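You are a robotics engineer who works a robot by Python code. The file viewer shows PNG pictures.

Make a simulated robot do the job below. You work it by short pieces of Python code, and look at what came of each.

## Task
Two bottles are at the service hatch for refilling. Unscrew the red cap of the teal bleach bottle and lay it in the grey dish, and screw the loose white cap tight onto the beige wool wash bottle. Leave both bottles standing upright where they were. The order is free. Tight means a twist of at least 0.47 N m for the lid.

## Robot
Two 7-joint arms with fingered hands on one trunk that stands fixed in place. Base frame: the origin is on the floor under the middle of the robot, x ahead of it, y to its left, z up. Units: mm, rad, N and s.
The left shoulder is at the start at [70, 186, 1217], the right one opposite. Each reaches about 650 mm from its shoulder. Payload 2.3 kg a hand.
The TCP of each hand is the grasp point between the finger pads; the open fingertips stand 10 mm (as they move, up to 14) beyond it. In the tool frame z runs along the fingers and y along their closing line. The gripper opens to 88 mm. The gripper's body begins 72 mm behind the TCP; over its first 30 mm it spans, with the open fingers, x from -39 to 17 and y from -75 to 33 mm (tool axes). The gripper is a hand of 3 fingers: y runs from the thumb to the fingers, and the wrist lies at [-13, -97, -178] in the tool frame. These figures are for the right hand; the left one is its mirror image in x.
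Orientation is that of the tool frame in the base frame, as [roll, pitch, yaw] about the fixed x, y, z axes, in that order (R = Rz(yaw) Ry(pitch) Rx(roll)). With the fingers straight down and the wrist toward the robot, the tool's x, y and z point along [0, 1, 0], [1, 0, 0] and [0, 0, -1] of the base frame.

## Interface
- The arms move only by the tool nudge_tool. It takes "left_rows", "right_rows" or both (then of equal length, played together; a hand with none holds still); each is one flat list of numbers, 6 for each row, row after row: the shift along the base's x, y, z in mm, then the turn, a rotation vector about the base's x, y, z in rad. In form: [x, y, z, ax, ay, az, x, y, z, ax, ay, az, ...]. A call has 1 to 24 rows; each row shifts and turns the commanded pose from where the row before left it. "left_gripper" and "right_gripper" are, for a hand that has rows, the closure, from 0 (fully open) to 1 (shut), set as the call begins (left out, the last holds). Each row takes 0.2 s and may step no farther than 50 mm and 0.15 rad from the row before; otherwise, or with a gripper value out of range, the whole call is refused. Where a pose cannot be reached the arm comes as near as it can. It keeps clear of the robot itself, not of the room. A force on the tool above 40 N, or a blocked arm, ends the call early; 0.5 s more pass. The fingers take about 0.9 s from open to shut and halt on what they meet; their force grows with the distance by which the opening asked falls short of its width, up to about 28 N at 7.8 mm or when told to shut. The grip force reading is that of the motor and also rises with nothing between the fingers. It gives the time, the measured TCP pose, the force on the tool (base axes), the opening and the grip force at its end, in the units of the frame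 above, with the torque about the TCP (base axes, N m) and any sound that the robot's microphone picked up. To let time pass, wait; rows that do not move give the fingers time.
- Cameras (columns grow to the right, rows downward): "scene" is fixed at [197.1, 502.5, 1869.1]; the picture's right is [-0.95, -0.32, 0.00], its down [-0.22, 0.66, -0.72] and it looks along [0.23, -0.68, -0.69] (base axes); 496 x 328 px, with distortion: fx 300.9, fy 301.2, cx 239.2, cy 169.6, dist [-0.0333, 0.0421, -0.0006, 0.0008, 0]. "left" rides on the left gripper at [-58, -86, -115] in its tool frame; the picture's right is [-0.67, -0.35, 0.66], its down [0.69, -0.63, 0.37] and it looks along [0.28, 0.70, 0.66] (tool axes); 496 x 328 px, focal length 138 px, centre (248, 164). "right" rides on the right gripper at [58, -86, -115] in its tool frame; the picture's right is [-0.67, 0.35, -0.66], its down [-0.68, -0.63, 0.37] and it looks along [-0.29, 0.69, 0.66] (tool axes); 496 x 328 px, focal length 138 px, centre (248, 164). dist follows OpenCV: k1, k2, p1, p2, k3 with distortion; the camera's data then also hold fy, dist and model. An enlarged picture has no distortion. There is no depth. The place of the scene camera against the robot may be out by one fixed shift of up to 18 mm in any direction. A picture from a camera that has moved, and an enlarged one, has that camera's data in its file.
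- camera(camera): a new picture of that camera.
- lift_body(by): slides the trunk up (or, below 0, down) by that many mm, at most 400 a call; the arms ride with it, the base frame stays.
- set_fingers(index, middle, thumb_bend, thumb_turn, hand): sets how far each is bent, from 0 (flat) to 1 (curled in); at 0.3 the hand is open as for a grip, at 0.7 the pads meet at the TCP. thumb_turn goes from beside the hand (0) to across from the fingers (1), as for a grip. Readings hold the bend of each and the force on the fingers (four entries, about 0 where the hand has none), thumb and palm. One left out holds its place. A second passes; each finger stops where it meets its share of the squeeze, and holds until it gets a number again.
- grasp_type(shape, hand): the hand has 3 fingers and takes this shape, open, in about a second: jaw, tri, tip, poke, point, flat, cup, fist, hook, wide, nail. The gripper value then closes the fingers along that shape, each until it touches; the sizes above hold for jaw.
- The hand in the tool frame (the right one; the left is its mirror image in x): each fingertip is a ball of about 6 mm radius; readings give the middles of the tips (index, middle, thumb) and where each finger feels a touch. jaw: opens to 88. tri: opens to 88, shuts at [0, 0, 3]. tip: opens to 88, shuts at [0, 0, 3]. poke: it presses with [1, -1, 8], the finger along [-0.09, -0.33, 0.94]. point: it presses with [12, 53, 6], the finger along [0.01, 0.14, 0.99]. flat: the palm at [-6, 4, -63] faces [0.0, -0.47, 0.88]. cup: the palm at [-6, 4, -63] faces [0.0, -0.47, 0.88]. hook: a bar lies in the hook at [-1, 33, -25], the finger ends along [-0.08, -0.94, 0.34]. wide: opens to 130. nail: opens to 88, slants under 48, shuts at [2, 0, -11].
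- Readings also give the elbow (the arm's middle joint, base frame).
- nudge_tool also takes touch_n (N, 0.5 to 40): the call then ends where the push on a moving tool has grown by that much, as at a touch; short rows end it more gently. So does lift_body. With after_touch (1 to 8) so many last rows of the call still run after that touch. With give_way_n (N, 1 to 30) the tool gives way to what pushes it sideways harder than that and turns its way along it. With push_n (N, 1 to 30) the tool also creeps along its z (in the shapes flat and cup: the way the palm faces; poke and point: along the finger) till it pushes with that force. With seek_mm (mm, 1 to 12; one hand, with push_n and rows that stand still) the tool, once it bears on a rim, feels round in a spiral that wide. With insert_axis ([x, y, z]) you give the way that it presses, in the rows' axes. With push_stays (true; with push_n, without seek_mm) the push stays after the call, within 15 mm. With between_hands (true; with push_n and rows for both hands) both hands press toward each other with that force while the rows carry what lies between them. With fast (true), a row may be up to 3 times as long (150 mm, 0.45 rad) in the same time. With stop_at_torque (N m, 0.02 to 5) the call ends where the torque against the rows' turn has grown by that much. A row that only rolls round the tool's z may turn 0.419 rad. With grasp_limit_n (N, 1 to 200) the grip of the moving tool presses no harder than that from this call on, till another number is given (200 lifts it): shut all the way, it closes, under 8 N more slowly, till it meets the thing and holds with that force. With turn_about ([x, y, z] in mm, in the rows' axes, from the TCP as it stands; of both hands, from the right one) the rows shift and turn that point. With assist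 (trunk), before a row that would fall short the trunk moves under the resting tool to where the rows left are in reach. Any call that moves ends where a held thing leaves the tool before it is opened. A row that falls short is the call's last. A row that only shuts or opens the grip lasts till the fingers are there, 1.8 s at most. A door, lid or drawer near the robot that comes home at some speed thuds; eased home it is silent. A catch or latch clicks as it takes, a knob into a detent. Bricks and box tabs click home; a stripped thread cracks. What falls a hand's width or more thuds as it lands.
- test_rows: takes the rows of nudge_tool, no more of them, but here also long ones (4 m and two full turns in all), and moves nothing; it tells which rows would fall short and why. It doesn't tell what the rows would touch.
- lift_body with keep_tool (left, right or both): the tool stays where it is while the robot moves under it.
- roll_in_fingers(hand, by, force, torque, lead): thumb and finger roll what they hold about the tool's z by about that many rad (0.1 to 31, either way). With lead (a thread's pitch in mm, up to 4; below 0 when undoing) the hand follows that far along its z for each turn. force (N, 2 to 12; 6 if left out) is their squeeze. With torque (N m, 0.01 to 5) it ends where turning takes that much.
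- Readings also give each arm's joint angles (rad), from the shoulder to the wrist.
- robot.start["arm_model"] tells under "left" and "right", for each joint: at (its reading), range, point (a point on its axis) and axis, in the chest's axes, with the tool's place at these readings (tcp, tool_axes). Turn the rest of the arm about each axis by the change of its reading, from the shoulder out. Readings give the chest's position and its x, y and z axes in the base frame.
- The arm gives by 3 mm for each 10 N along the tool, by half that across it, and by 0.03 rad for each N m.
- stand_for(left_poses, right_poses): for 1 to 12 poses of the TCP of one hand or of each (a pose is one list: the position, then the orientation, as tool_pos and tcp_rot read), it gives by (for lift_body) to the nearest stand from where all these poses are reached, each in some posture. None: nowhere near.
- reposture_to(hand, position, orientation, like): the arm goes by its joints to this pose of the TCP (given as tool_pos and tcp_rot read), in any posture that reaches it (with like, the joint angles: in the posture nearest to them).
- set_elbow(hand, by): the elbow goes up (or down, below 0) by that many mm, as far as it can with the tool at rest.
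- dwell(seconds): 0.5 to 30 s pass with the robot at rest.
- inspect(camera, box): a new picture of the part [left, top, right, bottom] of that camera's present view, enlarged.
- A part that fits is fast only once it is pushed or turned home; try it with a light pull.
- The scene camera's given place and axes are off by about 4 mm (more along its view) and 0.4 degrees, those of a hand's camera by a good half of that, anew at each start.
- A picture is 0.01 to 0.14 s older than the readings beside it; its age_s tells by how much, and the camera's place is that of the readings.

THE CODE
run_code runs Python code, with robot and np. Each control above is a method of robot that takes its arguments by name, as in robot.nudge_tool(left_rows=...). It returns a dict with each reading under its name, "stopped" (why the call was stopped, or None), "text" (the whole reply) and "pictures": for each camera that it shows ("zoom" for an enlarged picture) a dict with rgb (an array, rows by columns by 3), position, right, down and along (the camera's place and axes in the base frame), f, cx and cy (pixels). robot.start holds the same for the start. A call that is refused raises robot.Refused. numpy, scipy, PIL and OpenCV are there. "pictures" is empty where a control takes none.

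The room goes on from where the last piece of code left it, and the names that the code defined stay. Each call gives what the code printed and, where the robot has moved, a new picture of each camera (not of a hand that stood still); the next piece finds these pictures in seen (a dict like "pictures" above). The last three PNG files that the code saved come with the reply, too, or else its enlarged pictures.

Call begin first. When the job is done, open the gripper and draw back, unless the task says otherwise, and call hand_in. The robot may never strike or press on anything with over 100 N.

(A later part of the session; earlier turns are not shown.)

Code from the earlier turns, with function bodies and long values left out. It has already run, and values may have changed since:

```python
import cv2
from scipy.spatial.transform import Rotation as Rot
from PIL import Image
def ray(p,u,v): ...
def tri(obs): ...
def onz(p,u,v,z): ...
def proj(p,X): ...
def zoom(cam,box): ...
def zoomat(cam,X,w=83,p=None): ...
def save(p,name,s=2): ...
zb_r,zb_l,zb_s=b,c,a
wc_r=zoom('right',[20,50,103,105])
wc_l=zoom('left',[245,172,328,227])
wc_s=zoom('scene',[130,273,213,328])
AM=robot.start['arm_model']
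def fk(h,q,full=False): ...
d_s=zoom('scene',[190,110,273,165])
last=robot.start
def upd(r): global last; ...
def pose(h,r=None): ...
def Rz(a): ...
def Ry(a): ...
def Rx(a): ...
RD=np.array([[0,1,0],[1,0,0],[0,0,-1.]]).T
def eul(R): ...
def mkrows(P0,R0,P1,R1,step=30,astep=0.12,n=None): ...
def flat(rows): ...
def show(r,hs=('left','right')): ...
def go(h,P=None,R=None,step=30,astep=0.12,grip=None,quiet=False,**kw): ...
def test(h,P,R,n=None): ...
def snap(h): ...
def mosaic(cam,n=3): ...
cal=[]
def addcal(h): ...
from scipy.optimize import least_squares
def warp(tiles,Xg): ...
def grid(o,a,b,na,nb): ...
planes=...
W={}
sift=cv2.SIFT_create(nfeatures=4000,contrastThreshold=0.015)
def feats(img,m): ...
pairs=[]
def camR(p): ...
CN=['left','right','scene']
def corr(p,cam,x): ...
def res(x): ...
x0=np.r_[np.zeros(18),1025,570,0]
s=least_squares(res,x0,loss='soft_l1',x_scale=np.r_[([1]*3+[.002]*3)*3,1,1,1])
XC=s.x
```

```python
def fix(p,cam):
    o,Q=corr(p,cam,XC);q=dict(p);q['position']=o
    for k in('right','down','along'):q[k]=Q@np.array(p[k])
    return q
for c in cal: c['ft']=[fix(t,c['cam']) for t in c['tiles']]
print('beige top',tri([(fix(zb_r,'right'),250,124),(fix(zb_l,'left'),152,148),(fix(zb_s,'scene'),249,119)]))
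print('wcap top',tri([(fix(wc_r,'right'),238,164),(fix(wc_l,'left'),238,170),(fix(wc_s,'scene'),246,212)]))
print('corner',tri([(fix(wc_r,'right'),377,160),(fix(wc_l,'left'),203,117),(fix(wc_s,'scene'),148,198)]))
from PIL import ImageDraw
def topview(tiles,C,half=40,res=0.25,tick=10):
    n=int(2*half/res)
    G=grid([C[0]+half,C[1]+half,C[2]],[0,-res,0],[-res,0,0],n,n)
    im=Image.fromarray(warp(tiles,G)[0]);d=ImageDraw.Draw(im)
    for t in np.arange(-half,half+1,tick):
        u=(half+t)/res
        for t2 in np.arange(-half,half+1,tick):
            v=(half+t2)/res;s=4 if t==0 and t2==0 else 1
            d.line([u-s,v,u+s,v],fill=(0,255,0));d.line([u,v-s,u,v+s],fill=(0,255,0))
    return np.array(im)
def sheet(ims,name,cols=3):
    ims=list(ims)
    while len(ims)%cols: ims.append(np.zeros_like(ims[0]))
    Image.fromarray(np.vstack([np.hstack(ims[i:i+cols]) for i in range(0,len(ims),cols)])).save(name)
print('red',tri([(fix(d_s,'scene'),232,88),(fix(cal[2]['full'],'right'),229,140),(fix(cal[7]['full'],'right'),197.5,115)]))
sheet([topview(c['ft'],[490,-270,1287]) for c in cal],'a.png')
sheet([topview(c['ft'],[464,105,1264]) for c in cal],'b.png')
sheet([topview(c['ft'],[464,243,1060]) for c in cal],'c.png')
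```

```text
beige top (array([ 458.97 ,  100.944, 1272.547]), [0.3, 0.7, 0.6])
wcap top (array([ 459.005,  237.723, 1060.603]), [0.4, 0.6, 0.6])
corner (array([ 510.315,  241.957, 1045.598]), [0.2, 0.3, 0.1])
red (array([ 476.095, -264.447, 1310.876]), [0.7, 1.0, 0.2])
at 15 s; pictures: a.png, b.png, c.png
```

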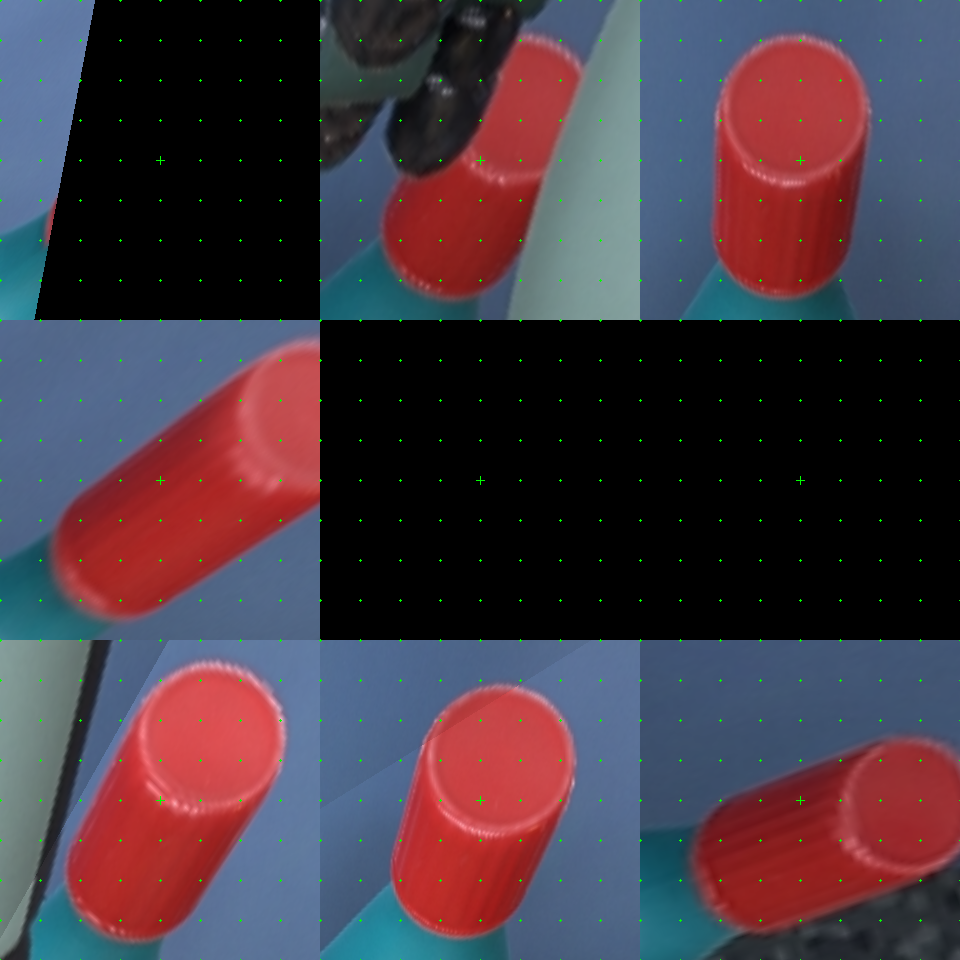

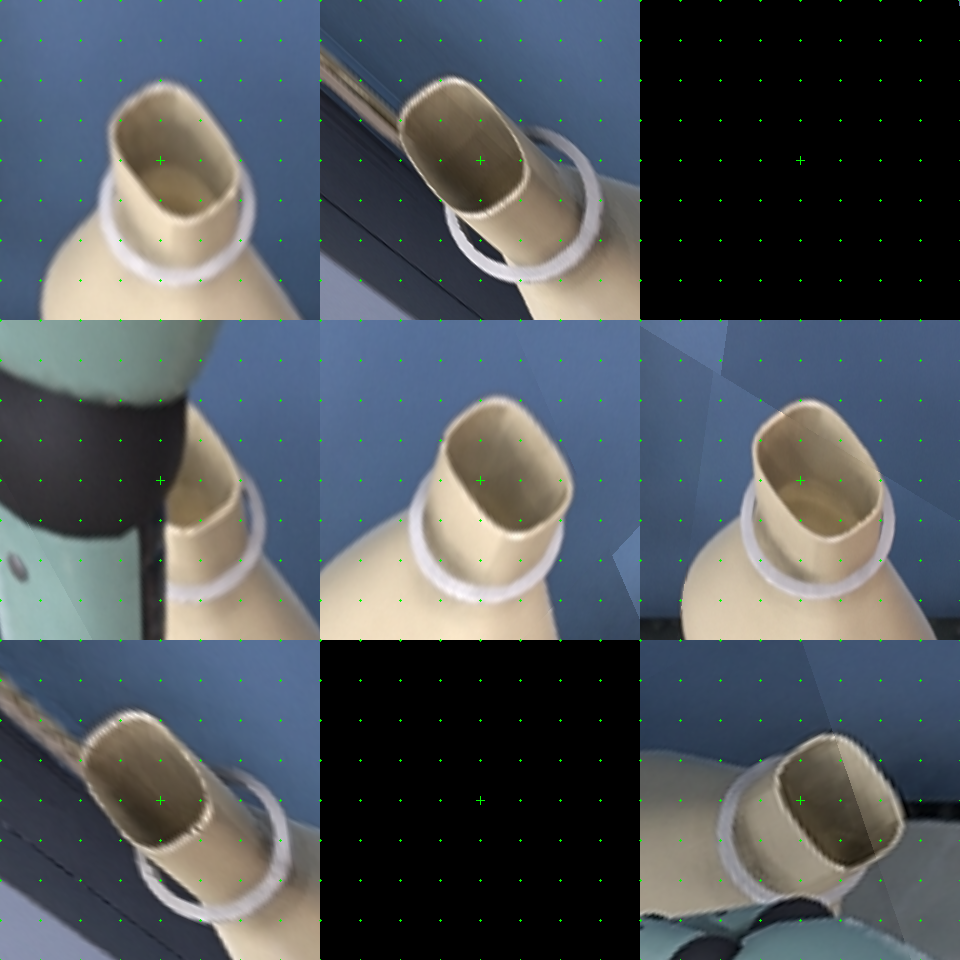

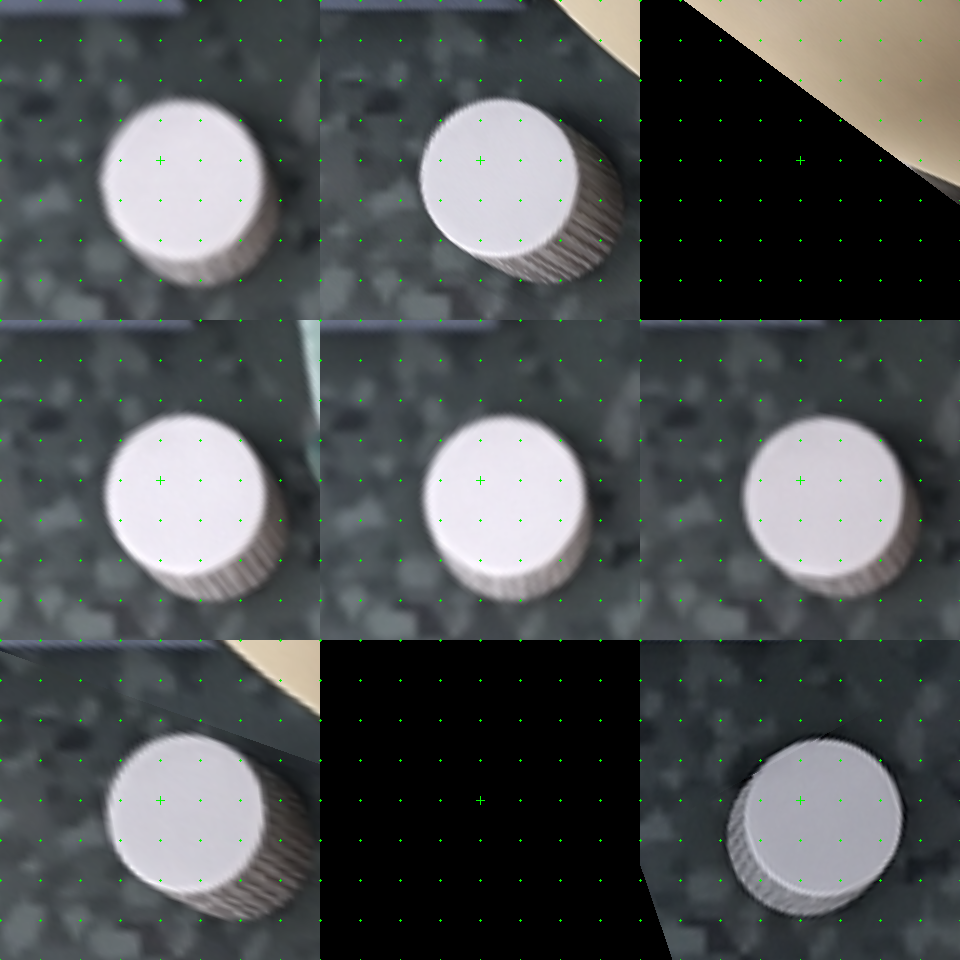

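```python
sheet([topview(cal[i]['ft'],[476,-264.5,1311],half=30,res=0.2) for i in (2,3,6,7,8)]+[topview(cal[i]['ft'],[476,-264.5,1282],half=30,res=0.2) for i in (2,3,6,7,8)]+[topview(cal[i]['ft'],[459,101,1272.5],half=30,res=0.2) for i in (0,1,4,5,8)]+[topview(cal[i]['ft'],[459,101,1254],half=30,res=0.2) for i in (0,1,4,5,8)],'a.png',5)
sheet([topview(cal[i]['ft'],[459,101,1046],half=80,res=0.5) for i in (0,1,2,4,5,8)]+[topview(cal[i]['ft'],[476,-264.5,1046],half=80,res=0.5) for i in (0,1,2,3,7,8)],'b.png',3)
sheet([topview(cal[i]['ft'],[455,-35,1090],half=100,res=0.5) for i in (0,1,2,3,4,6)],'c.png',3)
```

```text
at 15 s; pictures: a.png, b.png, c.png
```

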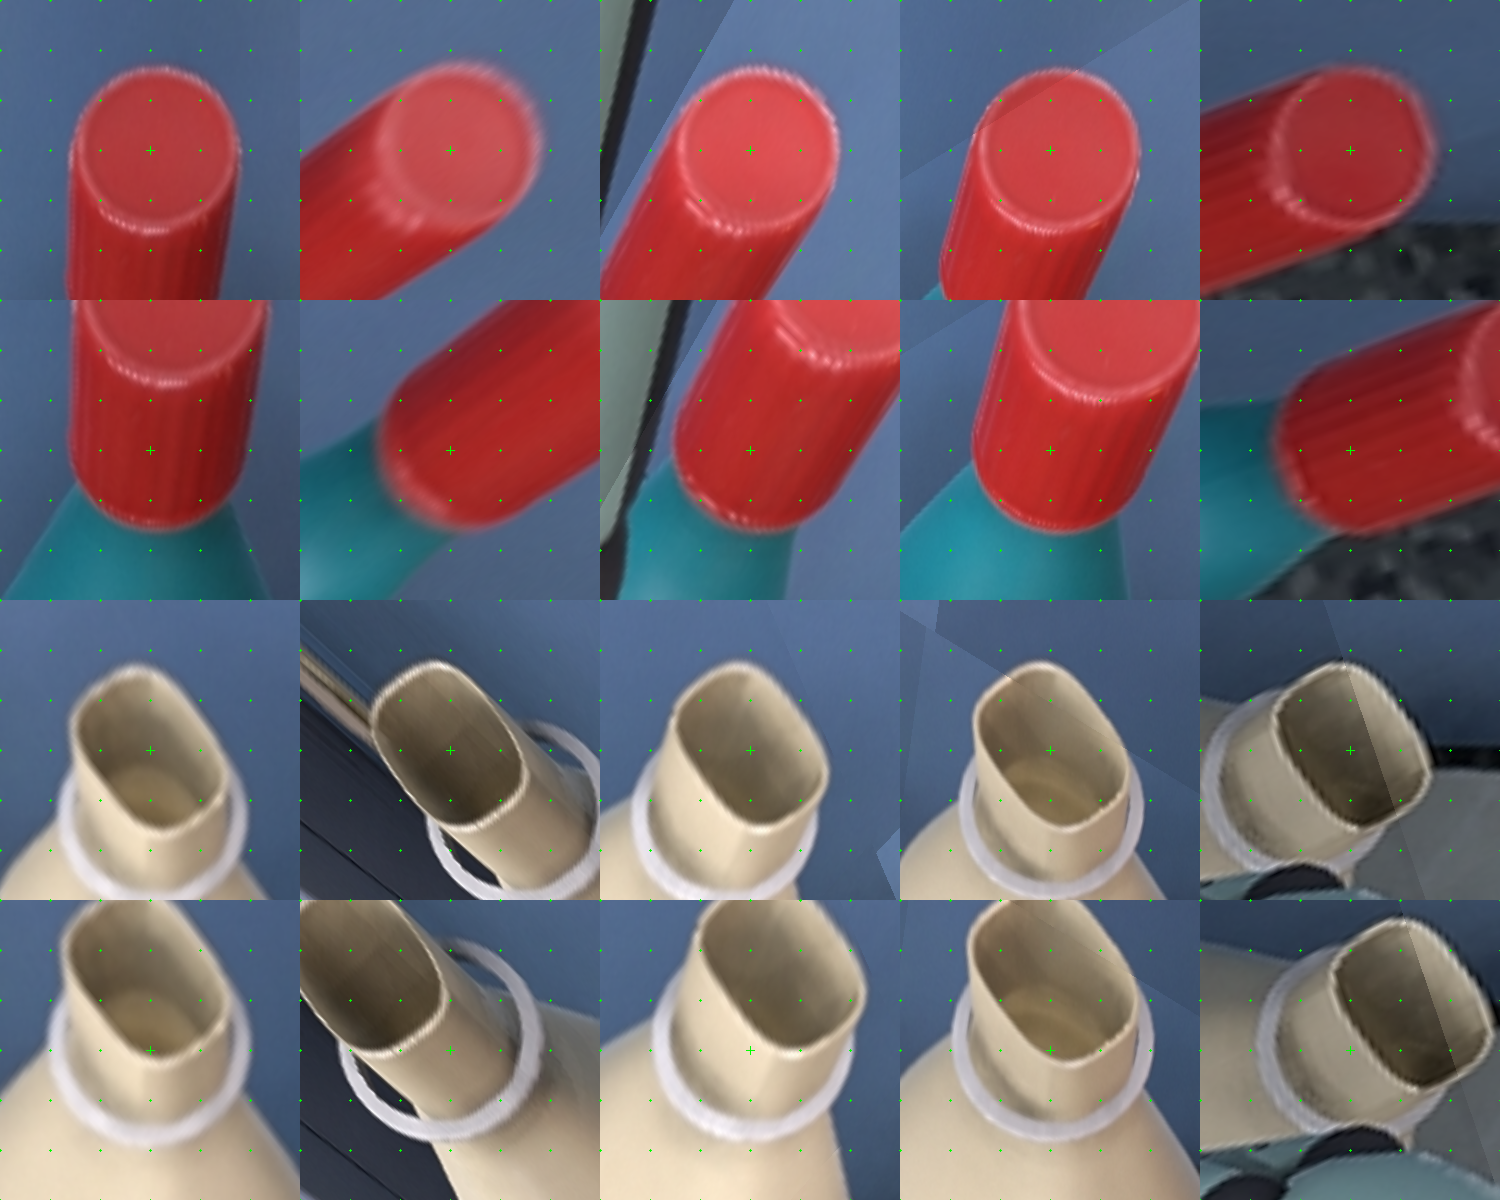

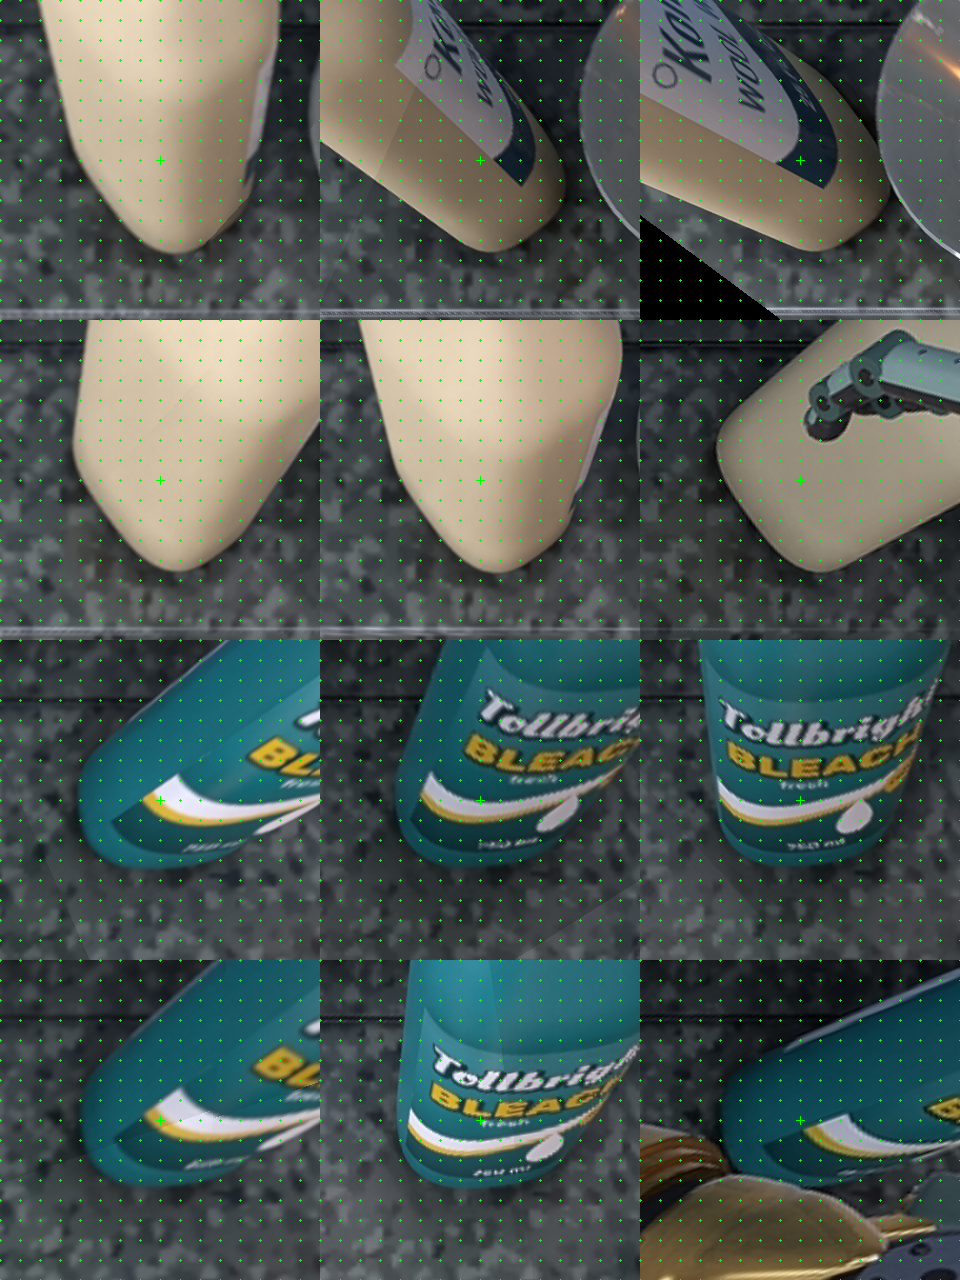

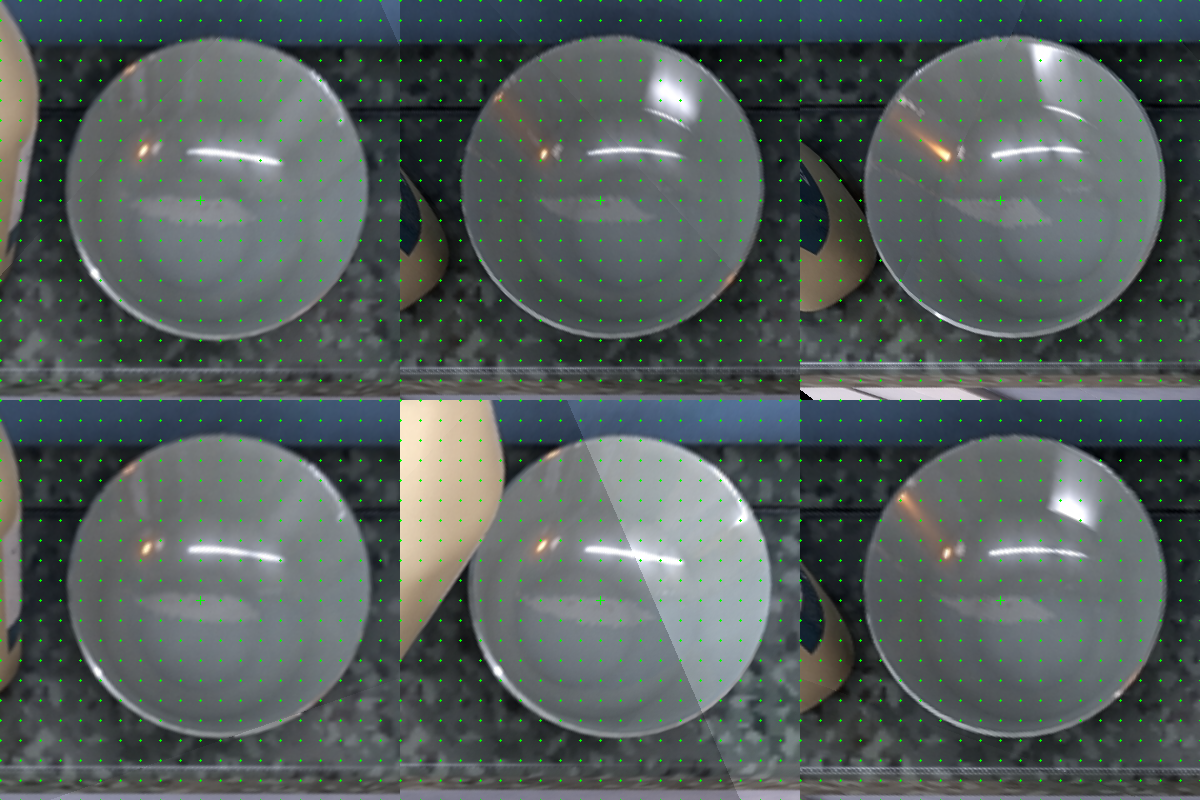

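```python
def segm(img,kind):
    hsv=cv2.cvtColor(img,cv2.COLOR_RGB2HSV).astype(int);H,S,V=hsv[...,0],hsv[...,1],hsv[...,2]
    return (H>84)&(H<100)&(S>120) if kind=='teal' else (H>8)&(H<30)&(S>35)&(V>70)
def sect(C,idx,z,half=70,res=0.5):
    ims=[topview(cal[i]['ft'],[C[0],C[1],z],half=half,res=res).astype(float) for i in idx]
    return np.mean(ims,0).astype(np.uint8)
sheet([sect([459.8,101.2],(0,1,2,4,5,6,8),z) for z in (1070,1100,1130,1160,1180,1200,1220,1235)],'a.png',4)
sheet([sect([476.3,-265.9],(1,2,3,6,7,8),z) for z in (1070,1100,1130,1160,1180,1200,1220,1250)],'b.png',4)
def sideview(tiles,C,dirn,half=70,res=0.5):
    d=np.array([np.cos(dirn),np.sin(dirn),0]);n=int(2*half/res)
    G=grid(np.array([C[0],C[1],1330])-d*half,d*res,[0,0,-res],n,600)
    im=Image.fromarray(warp(tiles,G)[0]);dr=ImageDraw.Draw(im)
    for z in range(1040,1330,10):
        for t in range(-half,half+1,10):
            u=(t+half)/res;v=(1330-z)/res;s=3 if z%50==0 and t==0 else 1
            dr.line([u-s,v,u+s,v],fill=(0,255,0))
    return np.array(im)
def sv(i,C):
    o=cal[i]['ft'][0]['position'];a=np.arctan2(C[1]-o[1],C[0]-o[0])
    print(i,round(a*57.3))
    return sideview(cal[i]['ft'],C,a-np.pi/2)
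sheet([sv(i,[459.8,101.2]) for i in (0,1,2,4,8)]+[sv(i,[476.3,-265.9]) for i in (1,2,3,7,8)],'c.png',5)
```

```text
0 3
1 47
2 61
4 -20
8 -55
1 -30
2 -6
3 -55
7 -20
8 -69
at 15 s; pictures: a.png, b.png, c.png
```

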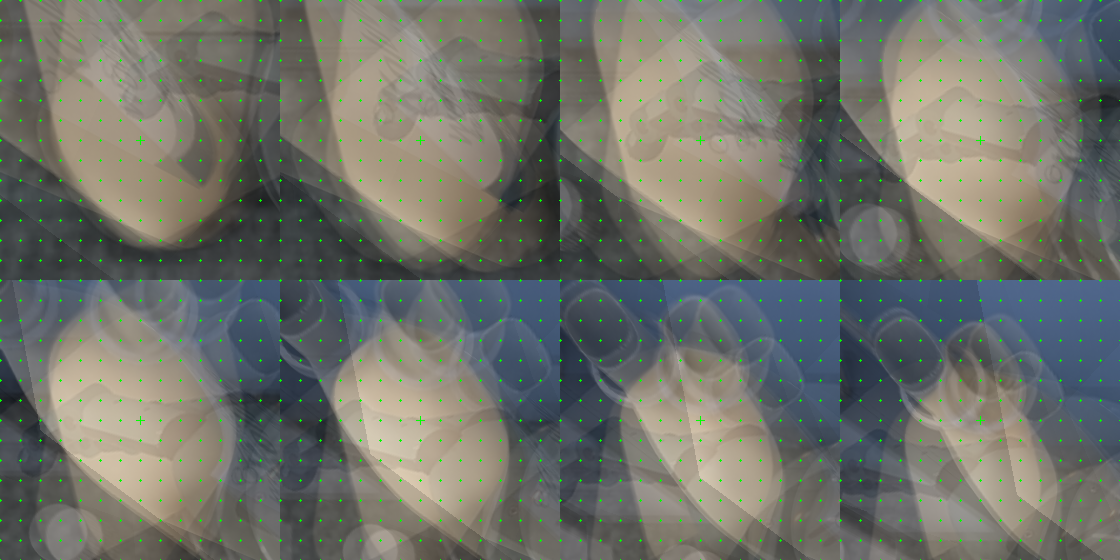

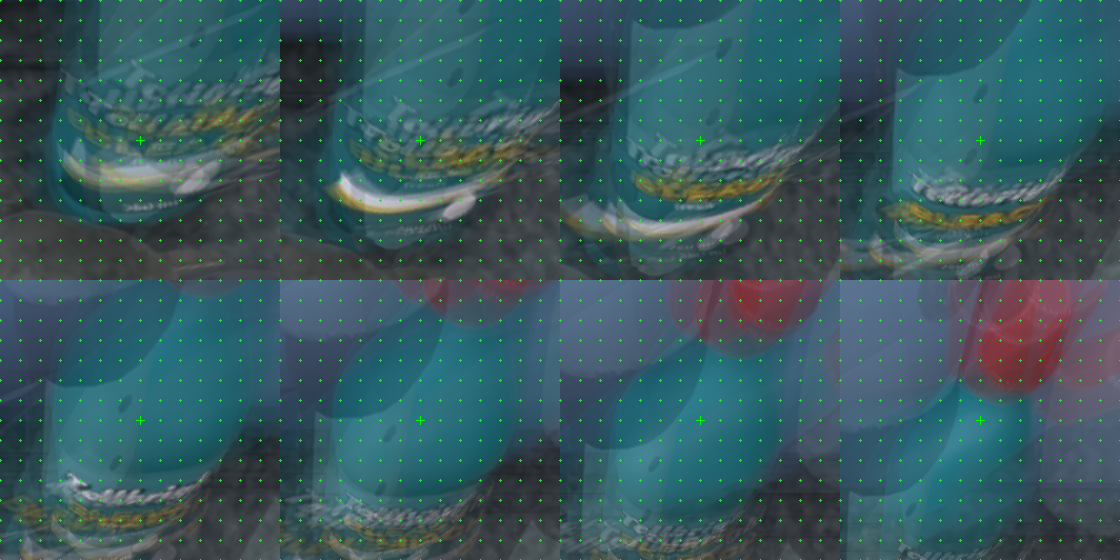

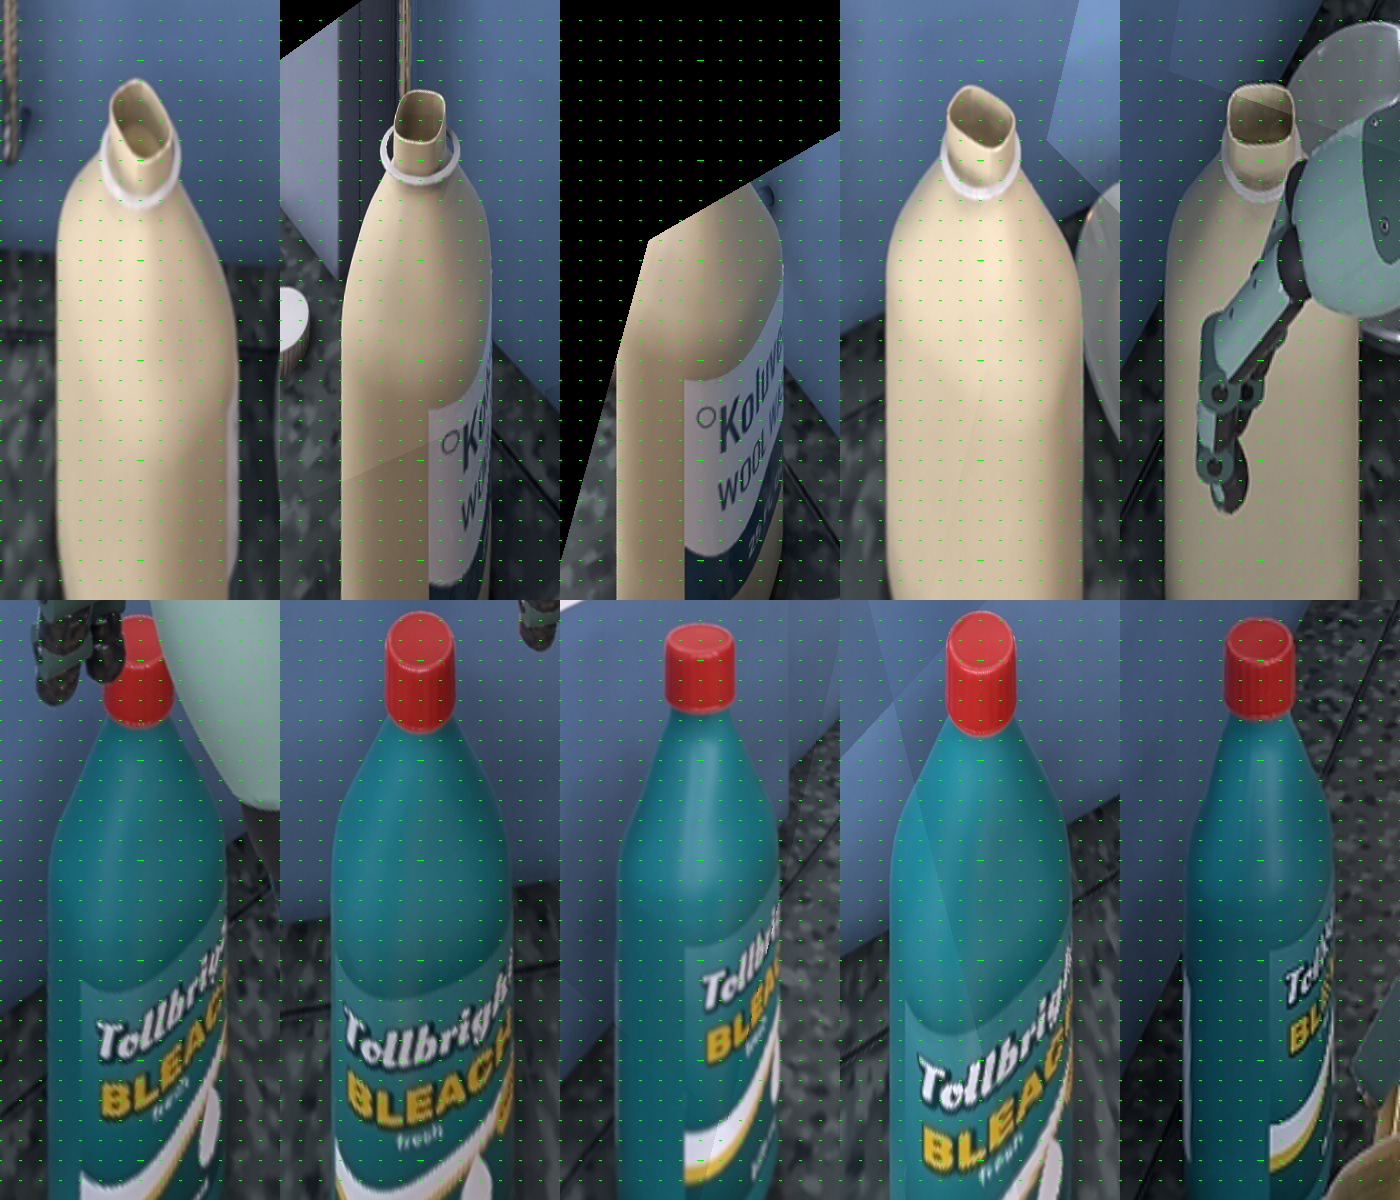

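```python
def ik(h,P,R,q0=None,chest=None,iters=100):
    chest=np.array(last['chest position'] if chest is None else chest,float);C=np.array(last['chest axes']).T
    Pc=C.T@(np.array(P,float)-chest)-np.array([4,0,-1.5]);Rc=C.T@R
    lo,hi=np.array(AM[h]['range']).T
    q0=np.array(last[h+'_joint angles'] if q0 is None else q0)
    def f(q):
        p,r=fk(h,q);m=np.minimum(q-lo,hi-q)
        return np.r_[p-Pc,200*Rot.from_matrix(r@Rc.T).as_rotvec(),0.3*(q-q0),3*np.maximum(0,0.3-m)]
    s=least_squares(f,np.clip(q0,lo+1e-3,hi-1e-3),bounds=(lo,hi),max_nfev=iters)
    e=f(s.x);pts=fk(h,s.x,True)[2]@C.T+chest
    return s.x,round(float(np.linalg.norm(e[:6])),1),pts[3],pts[5]
def side(h,ang,pitch=0):
    # tool z horizontal at heading ang, pitched down; thumb toward the body's middle
    z=np.array([np.cos(ang)*np.cos(pitch),np.sin(ang)*np.cos(pitch),-np.sin(pitch)])
    y=np.array([np.sin(ang),-np.cos(ang),0])*(1 if h=='right' else -1)
    return np.array([np.cross(y,z),y,z]).T
q=None
print('left on beige cap')
for yaw in np.arange(-1.6,1.3,0.2):
    q,e,el,wr=ik('left',[459.8,101.2,1268],Rz(yaw)@RD);print(round(yaw,1),e,q,el.round(),wr.round())
print('right on red cap')
for yaw in np.arange(-1.2,1.7,0.2):
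    q,e,el,wr=ik('right',[476.3,-265.9,1297],Rz(yaw)@RD);print(round(yaw,1),e,q,el.round(),wr.round())
for pt in(0,0.2,0.4):
    print('right hold beige',pt,ik('right',[459.8,101.2,1150],side('right',0.61,pt)))
    print('left hold teal',pt,ik('left',[476.3,-265.9,1170],side('left',-1.8,pt)))
print('left at white cap',ik('left',[459.5,238,1056],Rz(-0.7)@RD))
def zv(i,X,half=110):
    t=cal[i]['ft'];o=t[0]['position'];G=grid([X,300,1330],[0,-0.5,0],[0,0,-0.5],400,560)
    im=Image.fromarray(warp(t,G)[0]);dr=ImageDraw.Draw(im)
    for z in range(1050,1330,10):
        for y in range(100,300,10):
            u=(300-y)*2;v=(1330-z)*2;s=3 if z%50==0 and y%50==0 else 0
            dr.line([u-s,v,u+s,v],fill=(0,255,0))
    return np.array(im)
sheet([zv(i,525) for i in (0,4,5,8)],'a.png',4)
```

```text
left on beige cap
-1.6 136.5 [ 1.57   0.557  2.336  1.795  1.571  1.669 -3.002] [ 274.  293. 1294.] [ 334.  150. 1440.]
-1.4 105.0 [ 1.633  0.612  2.218  1.742  1.571  1.569 -3.002] [ 267.  302. 1304.] [ 346.  156. 1437.]
-1.2 73.4 [ 1.673  0.631  2.152  1.67   1.571  1.529 -3.002] [ 265.  305. 1311.] [ 359.  163. 1438.]
-1.0 41.8 [ 1.711  0.63   2.102  1.581  1.571  1.514 -3.002] [ 264.  304. 1317.] [ 372.  169. 1440.]
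-0.8 10.7 [ 1.753  0.61   2.053  1.471  1.571  1.517 -3.002] [ 265.  300. 1325.] [ 387.  174. 1445.]
-0.6 0.0 [ 1.956  0.647  1.743  1.484  1.667  1.373 -2.837] [ 251.  305. 1355.] [ 383.  166. 1447.]
-0.4 0.0 [ 2.216  0.628  1.375  1.55   1.759  1.213 -2.591] [ 232.  302. 1394.] [ 372.  151. 1447.]
-0.2 0.0 [ 2.268  0.583  1.321  1.584  1.689  1.254 -2.33 ] [ 230.  293. 1404.] [ 363.  133. 1447.]
-0.0 0.0 [ 2.305  0.519  1.28   1.587  1.646  1.323 -2.095] [ 231.  280. 1414.] [ 359.  114. 1447.]
0.2 0.0 [ 2.328  0.443  1.247  1.557  1.631  1.408 -1.888] [ 233.  264. 1421.] [ 358.   94. 1447.]
0.4 0.0 [ 2.339  0.357  1.217  1.496  1.641  1.501 -1.71 ] [ 236.  245. 1427.] [ 362.   75. 1447.]
0.6 0.0 [ 2.339  0.265  1.188  1.404  1.67   1.596 -1.558] [ 240.  225. 1429.] [ 369.   57. 1447.]
0.8 0.0 [ 2.326  0.17   1.158  1.281  1.708  1.693 -1.43 ] [ 244.  203. 1428.] [ 379.   41. 1447.]
1.0 0.0 [ 2.365  0.034  0.994  1.125  1.87   1.713 -1.347] [ 241.  174. 1433.] [ 393.   27. 1447.]
1.2 0.0 [ 2.378 -0.126  0.774  0.924  2.089  1.744 -1.313] [ 238.  141. 1429.] [ 409.   16. 1447.]
right on red cap
-1.2 0.0 [ 2.404  0.361  0.834  1.024 -1.401 -1.714  1.529] [ 230. -251. 1430.] [ 425. -180. 1476.]
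-1.0 0.0 [ 2.392  0.5    1.001  1.171 -1.539 -1.692  1.424] [ 223. -279. 1423.] [ 409. -191. 1476.]
-0.8 0.0 [ 2.423  0.59   1.023  1.276 -1.549 -1.6    1.281] [ 212. -297. 1421.] [ 396. -205. 1476.]
-0.6 0.0 [ 2.44   0.674  1.046  1.342 -1.543 -1.514  1.109] [ 203. -313. 1417.] [ 385. -222. 1476.]
-0.4 0.0 [ 2.443  0.748  1.074  1.373 -1.515 -1.435  0.909] [ 196. -327. 1410.] [ 378. -240. 1476.]
-0.2 0.0 [ 2.43   0.808  1.109  1.369 -1.462 -1.371  0.682] [ 192. -337. 1402.] [ 375. -259. 1476.]
-0.0 0.0 [ 2.398  0.85   1.156  1.328 -1.384 -1.332  0.431] [ 191. -344. 1394.] [ 375. -279. 1476.]
0.2 0.0 [ 2.347  0.87   1.217  1.252 -1.289 -1.328  0.162] [ 194. -347. 1387.] [ 380. -298. 1476.]
0.4 0.0 [ 2.281  0.863  1.292  1.137 -1.19  -1.364 -0.114] [ 201. -346. 1381.] [ 388. -315. 1476.]
0.6 0.0 [ 2.208  0.823  1.375  0.977 -1.103 -1.445 -0.393] [ 212. -339. 1377.] [ 400. -331. 1476.]
0.8 0.0 [ 2.137  0.736  1.459  0.746 -1.042 -1.574 -0.679] [ 228. -323. 1375.] [ 414. -344. 1476.]
1.0 1.0 [ 2.113  0.491  1.243  0.226 -0.773 -1.774 -1.096] [ 256. -275. 1381.] [ 429. -354. 1476.]
1.2 14.0 [ 2.134  0.469  0.866  0.21  -0.379 -1.818 -1.3  ] [ 258. -274. 1379.] [ 431. -355. 1471.]
1.4 26.9 [ 2.13   0.459  0.783  0.21  -0.279 -1.881 -1.471] [ 260. -273. 1377.] [ 434. -353. 1468.]
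1.6 39.4 [ 2.135  0.431  0.579  0.209 -0.086 -1.946 -1.656] [ 261. -270. 1376.] [ 437. -348. 1466.]
right hold beige 0 (array([ 1.492, -0.143,  1.507,  1.609, -2.862, -1.762,  3.002]), 92.8, array([ 293.245, -130.822, 1258.914]), array([ 276.868,   80.697, 1246.851]))
left hold teal 0 (array([ 1.244, -0.401,  1.567,  0.442,  0.4  , -0.338, -0.676]), 7.3, array([ 261.699,   75.11 , 1213.156]), array([ 410.863,  -67.291, 1162.115]))
right hold beige 0.2 (array([ 1.465, -0.159,  1.493,  1.599, -2.862, -1.788,  3.002]), 56.0, array([ 291.71 , -127.263, 1252.77 ]), array([ 273.479,   83.953, 1238.31 ]))
left hold teal 0.2 (array([ 1.265, -0.401,  1.821,  0.484,  2.391,  0.28 , -3.002]), 1.8, array([ 265.038,   75.747, 1222.651]), array([ 416.181,  -70.968, 1195.004]))
right hold beige 0.4 (array([ 1.436, -0.173,  1.483,  1.592, -2.862, -1.815,  3.002]), 19.1, array([ 290.06 , -124.338, 1246.249]), array([ 269.764,   86.582, 1230.292]))
left hold teal 0.4 (array([ 1.428, -0.401,  1.575,  0.519,  2.11 ,  0.295, -2.514]), 1.1, array([ 270.423,   75.098, 1249.514]), array([ 415.213,  -79.006, 1228.986]))
left at white cap (array([ 2.109,  0.983,  0.619,  1.791,  1.571,  0.384, -3.002]), 30.1, array([ 199.004,  368.672, 1332.821]), array([ 363.338,  281.018, 1230.623]))
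at 15 s; pictures: a.png
```

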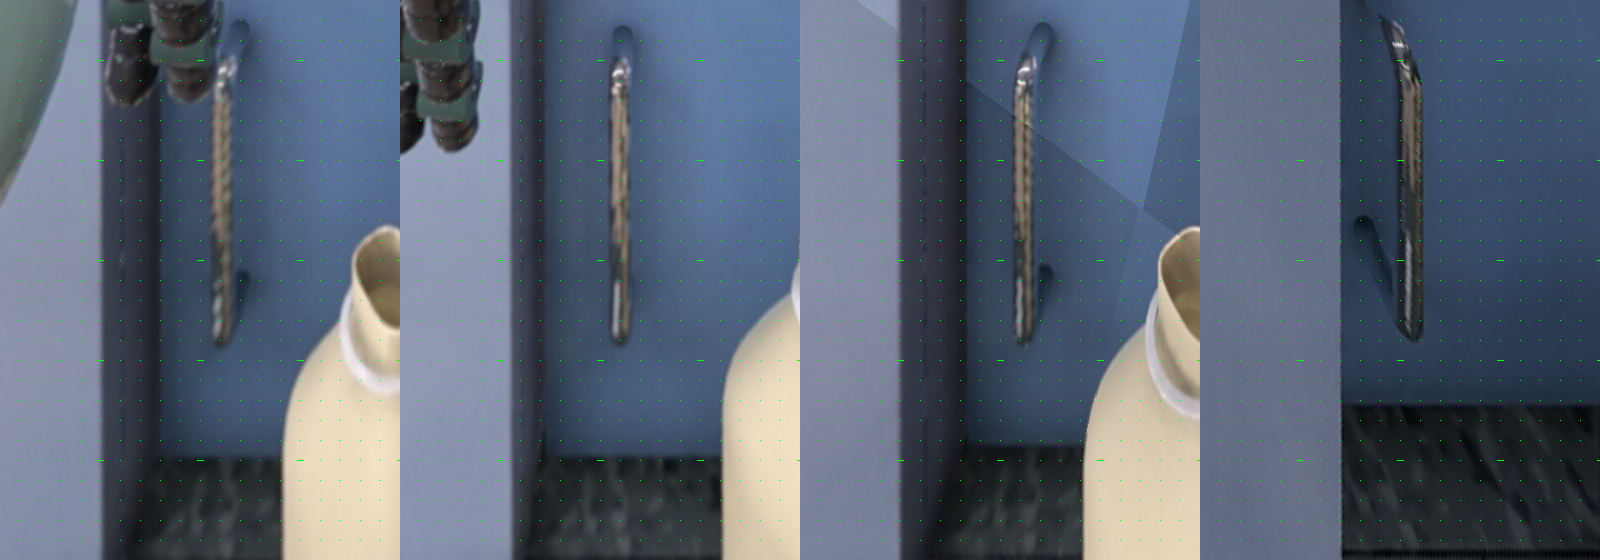

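```python
rng=np.random.default_rng(0)
def ikall(h,P,R,n=25,chest=None):
    lo,hi=np.array(AM[h]['range']).T;out=[]
    for _ in range(n):
        q,e,el,wr=ik(h,P,R,rng.uniform(lo,hi),chest,60)
        if e<1.5 and all(np.abs(q-o[0]).max()>0.5 for o in out): out.append((q,el))
    out.sort(key=lambda o:(o[0][5]>0,o[1][2]))
    for q,el in out: print('   ',q.round(2),el.round())
    return out
print('white cap');_=ikall('left',[459.5,238,1056],Rz(-0.6)@RD)
print('beige cap');_=ikall('left',[459.8,101.2,1268],Rz(-0.6)@RD)
print('hold beige');_=ikall('right',[459.8,101.2,1150],side('right',0.61,0.2))
print('hold teal');_=ikall('left',[476.3,-265.9,1170],side('left',-1.75,0.2))
print(test('left',[459.5,238,1056],Rz(-0.6)@RD))
print(test('right',[400,60,1150],side('right',0.61,0.2)))
```

```text
white cap
    [ 1.18  1.11  1.92  1.63 -1.65 -0.93 -0.15] [ 185.  381. 1239.]
    [ 1.6   1.12  1.35  1.63 -1.48 -0.73 -0.15] [ 190.  382. 1277.]
    [-1.11  2.14 -2.41  1.63 -1.16 -0.48 -0.26] [ 201.  370. 1323.]
    [ 2.17  0.87  0.45  1.63 -0.79 -0.34 -0.5 ] [ 211.  354. 1349.]
    [ 2.26  0.69  0.2   1.63 -0.02 -0.26 -1.12] [ 224.  328. 1374.]
    [ 2.24  0.23 -0.28  1.63  1.34 -0.6  -2.09] [ 259.  244. 1397.]
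    [ 0.92 -0.23 -2.29  1.63 -0.18  1.95  1.86] [ 260.  151. 1153.]
    [2.15 0.9  0.5  1.63 2.25 0.37 2.71] [ 209.  358. 1344.]
    [ 2.19  0.11 -0.4   1.63 -1.66  0.74  1.02] [ 267.  220. 1393.]
    [ 2.27  0.43 -0.08  1.63 -2.16  0.4   1.24] [ 243.  283. 1394.]
beige cap
    [ 1.64  0.52  2.27  1.48 -1.8  -1.69  0.28] [ 277.  284. 1306.]
    [-0.91  2.5  -1.83  1.48 -1.21 -1.14  0.25] [ 230.  304. 1395.]
    [ 2.61  0.42  0.66  1.48 -0.59 -0.81 -0.07] [ 196.  266. 1454.]
    [ 2.74  0.19  0.32  1.48 -0.03 -0.72 -0.45] [ 180.  222. 1477.]
    [ 1.84  0.62  1.92  1.48  1.56  1.47 -2.83] [ 260.  302. 1339.]
    [2.66 0.35 0.53 1.48 2.73 0.76 2.96] [ 189.  252. 1464.]
    [ 2.78 -0.13 -0.07  1.48 -2.46  0.84  2.21] [ 174.  157. 1482.]
hold beige
    [ 0.66 -0.21  1.93  1.6   2.35 -1.53  2.61] [ 211. -118. 1109.]
    [ 1.32 -0.16  1.34  1.6  -0.05  1.83  0.1 ] [ 285. -127. 1217.]
hold teal
    [ 1.26 -0.37  1.77  0.59 -0.94 -0.18  0.38] [ 268.   82. 1219.]
    [ 1.33 -0.36  1.58  0.59 -0.37 -0.13  0.02] [ 271.   83. 1228.]
    [ 1.37 -0.36  1.44  0.59  0.14 -0.13 -0.34] [ 272.   83. 1235.]
    [ 1.44 -0.38  1.25  0.59  0.77 -0.16 -0.77] [ 273.   81. 1244.]
    [ 1.25 -0.37  1.81  0.59  2.12  0.19 -2.72] [ 267.   82. 1218.]
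    [ 1.5  -0.4   1.06  0.59 -1.96  0.21  2.18] [ 272.   78. 1252.]
left hand would fall short: row 11 (row 11: joint 7 at its end (1 is at the shoulder); short by 29.0 mm and 0.105 rad; another posture of the arm reaches the last pose; with assist the robot looks for a place from which the rows are in reach)
left fingertips at the last pose, as now bent (base frame): [[497.0, 206.0, 1052.0], [506.0, 217.0, 1051.0], [418.0, 266.0, 1053.0]]
right hand would fall short: row 8, 9, 12, 13, 14 (row 8: joint 4 at its end (1 is at the shoulder); short by 17.0 mm and 0.052 rad; another posture of the arm reaches the last pose; with assist the robot looks for a place from which the rows are in reach)
right fingertips at the last pose, as now bent (base frame): [[432.0, 23.0, 1156.0], [431.0, 21.0, 1142.0], [373.0, 103.0, 1151.0]]
at 15 s; pictures: scene
```

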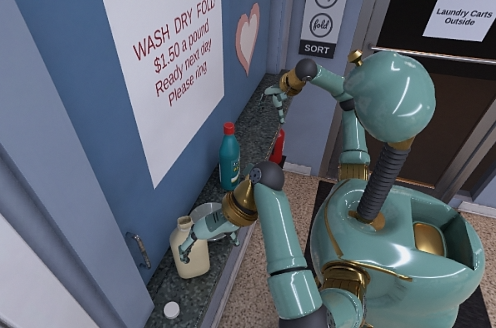

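```python
def handpts(h):
    s=1 if h=='right' else -1
    return np.array([[0,0,0],[0,60,10],[0,-57,10],[58*s,-86,-115],[-13*s,-97,-178],[0,40,-70]],float)
def jpath(h,q0,q1,n=11,verbose=True):
    C=np.array(last['chest axes']).T;ch=np.array(last['chest position'])
    allp=[]
    for t in np.linspace(0,1,n):
        P,R,pts,_=fk(h,np.array(q0)*(1-t)+np.array(q1)*t,True)
        X=(handpts(h)@R.T+P)@C.T+ch+[4,0,-1];allp.append(X)
        if verbose:print('  ',round(t,1),X[0].round(),'xmax',X[:,0].max().round(),'zmin',X[:,2].min().round(),'elbow',(C@pts[3]+ch).round())
    allp=np.vstack(allp);return allp.min(0).round(),allp.max(0).round()
for P in ([300,350,1150],[280,380,1120],[320,320,1150]):
    print(P,test('left',P,Rz(0.3)@RD))
    qa,e,el,_=ik('left',P,Rz(0.3)@RD);print(qa,e,el)
    qb=qa.copy();qb[4]-=np.pi;qb[5]*=-1;qb[6]+=np.pi;print(qb,jpath('left',qa,qb,verbose=False))
```

```text
[300, 350, 1150] every row is in reach
left fingertips at the last pose, as now bent (base frame): [[347.0, 360.0, 1146.0], [344.0, 373.0, 1145.0], [251.0, 335.0, 1147.0]]
[ 2.443  1.973  1.202  2.402  1.242  1.626 -2.453] 0.0 [  32.426  404.719 1219.416]
[ 2.443  1.973  1.202  2.402 -1.9   -1.626  0.689] (array([ 188.,  148., 1140.]), array([ 440.,  399., 1470.]))
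[280, 380, 1120] every row is in reach
left fingertips at the last pose, as now bent (base frame): [[327.0, 389.0, 1117.0], [324.0, 403.0, 1116.0], [231.0, 365.0, 1118.0]]
[ 2.337  2.171  1.244  2.366  1.19   1.522 -2.67 ] 0.0 [  -4.241  386.823 1195.646]
[ 2.337  2.171  1.244  2.366 -1.952 -1.522  0.472] (array([ 183.,  218., 1110.]), array([ 407.,  463., 1432.]))
[320, 320, 1150] every row is in reach
left fingertips at the last pose, as now bent (base frame): [[367.0, 330.0, 1146.0], [364.0, 344.0, 1145.0], [271.0, 306.0, 1147.0]]
[ 2.454  1.805  1.089  2.432  1.215  1.577 -2.24 ] 0.0 [  58.021  413.021 1245.658]
[ 2.454  1.805  1.089  2.432 -1.926 -1.577  0.902] (array([ 193.,  101., 1140.]), array([ 467.,  347., 1447.]))
at 15 s; pictures: scene
```

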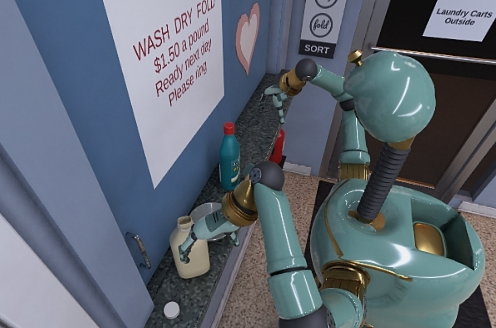

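```python
def fkw(h,q):
    C=np.array(last['chest axes']).T;P,R=fk(h,q)
    return C@(P+[4,0,-1.5])+np.array(last['chest position']),C@R
qnow=np.array(last['left_joint angles']);print(qnow)
qpre,e,el,_=ik('left',[370,270,1200],Rz(-0.6)@RD,[1.6,1.12,1.35,1.63,-1.48,-0.73,-0.15]);print('pre',qpre,e,el)
for arm in ([2.0,1.6,1.0,2.0],[1.8,1.7,1.2,2.0],[2.0,1.8,1.0,2.0]):
    qa=np.r_[arm,1.55,0.12,-2.6];qb=np.r_[arm,1.55-np.pi,-0.12,-2.6+np.pi]
    P,R=fkw('left',qa);print(arm,P.round(),np.round(eul(R),2),R[:,2])
    print(jpath('left',qnow,qa,verbose=False),jpath('left',qa,qb,verbose=False),jpath('left',qb,qpre,verbose=False))
```

```text
[ 2.758  0.717  1.271  1.749  1.847  1.909 -1.705]
pre [ 1.945  1.47   1.627  1.943 -1.315 -1.31  -0.083] 0.0 [ 113.117  411.051 1296.155]
[2.0, 1.6, 1.0, 2.0] [ 456.  252. 1178.] [2.51 0.57 1.32] [ 0.464 -0.571 -0.677]
(array([ 255.,  105., 1143.]), array([ 522.,  353., 1538.])) (array([ 293.,  232., 1143.]), array([ 519.,  353., 1266.])) (array([ 266.,  235., 1143.]), array([ 512.,  353., 1379.]))
[1.8, 1.7, 1.2, 2.0] [ 448.  287. 1176.] [2.5  0.59 1.42] [ 0.519 -0.533 -0.668]
(array([ 255.,  105., 1142.]), array([ 519.,  374., 1538.])) (array([ 275.,  263., 1142.]), array([ 509.,  374., 1264.])) (array([ 266.,  236., 1141.]), array([ 504.,  373., 1379.]))
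[2.0, 1.8, 1.0, 2.0] [ 439.  311. 1170.] [2.49 0.65 1.49] [ 0.565 -0.531 -0.631]
(array([ 255.,  105., 1136.]), array([ 515.,  387., 1538.])) (array([ 259.,  282., 1136.]), array([ 498.,  387., 1254.])) (array([ 259.,  236., 1136.]), array([ 496.,  386., 1379.]))
at 15 s; pictures: none, as the robot has not moved
```

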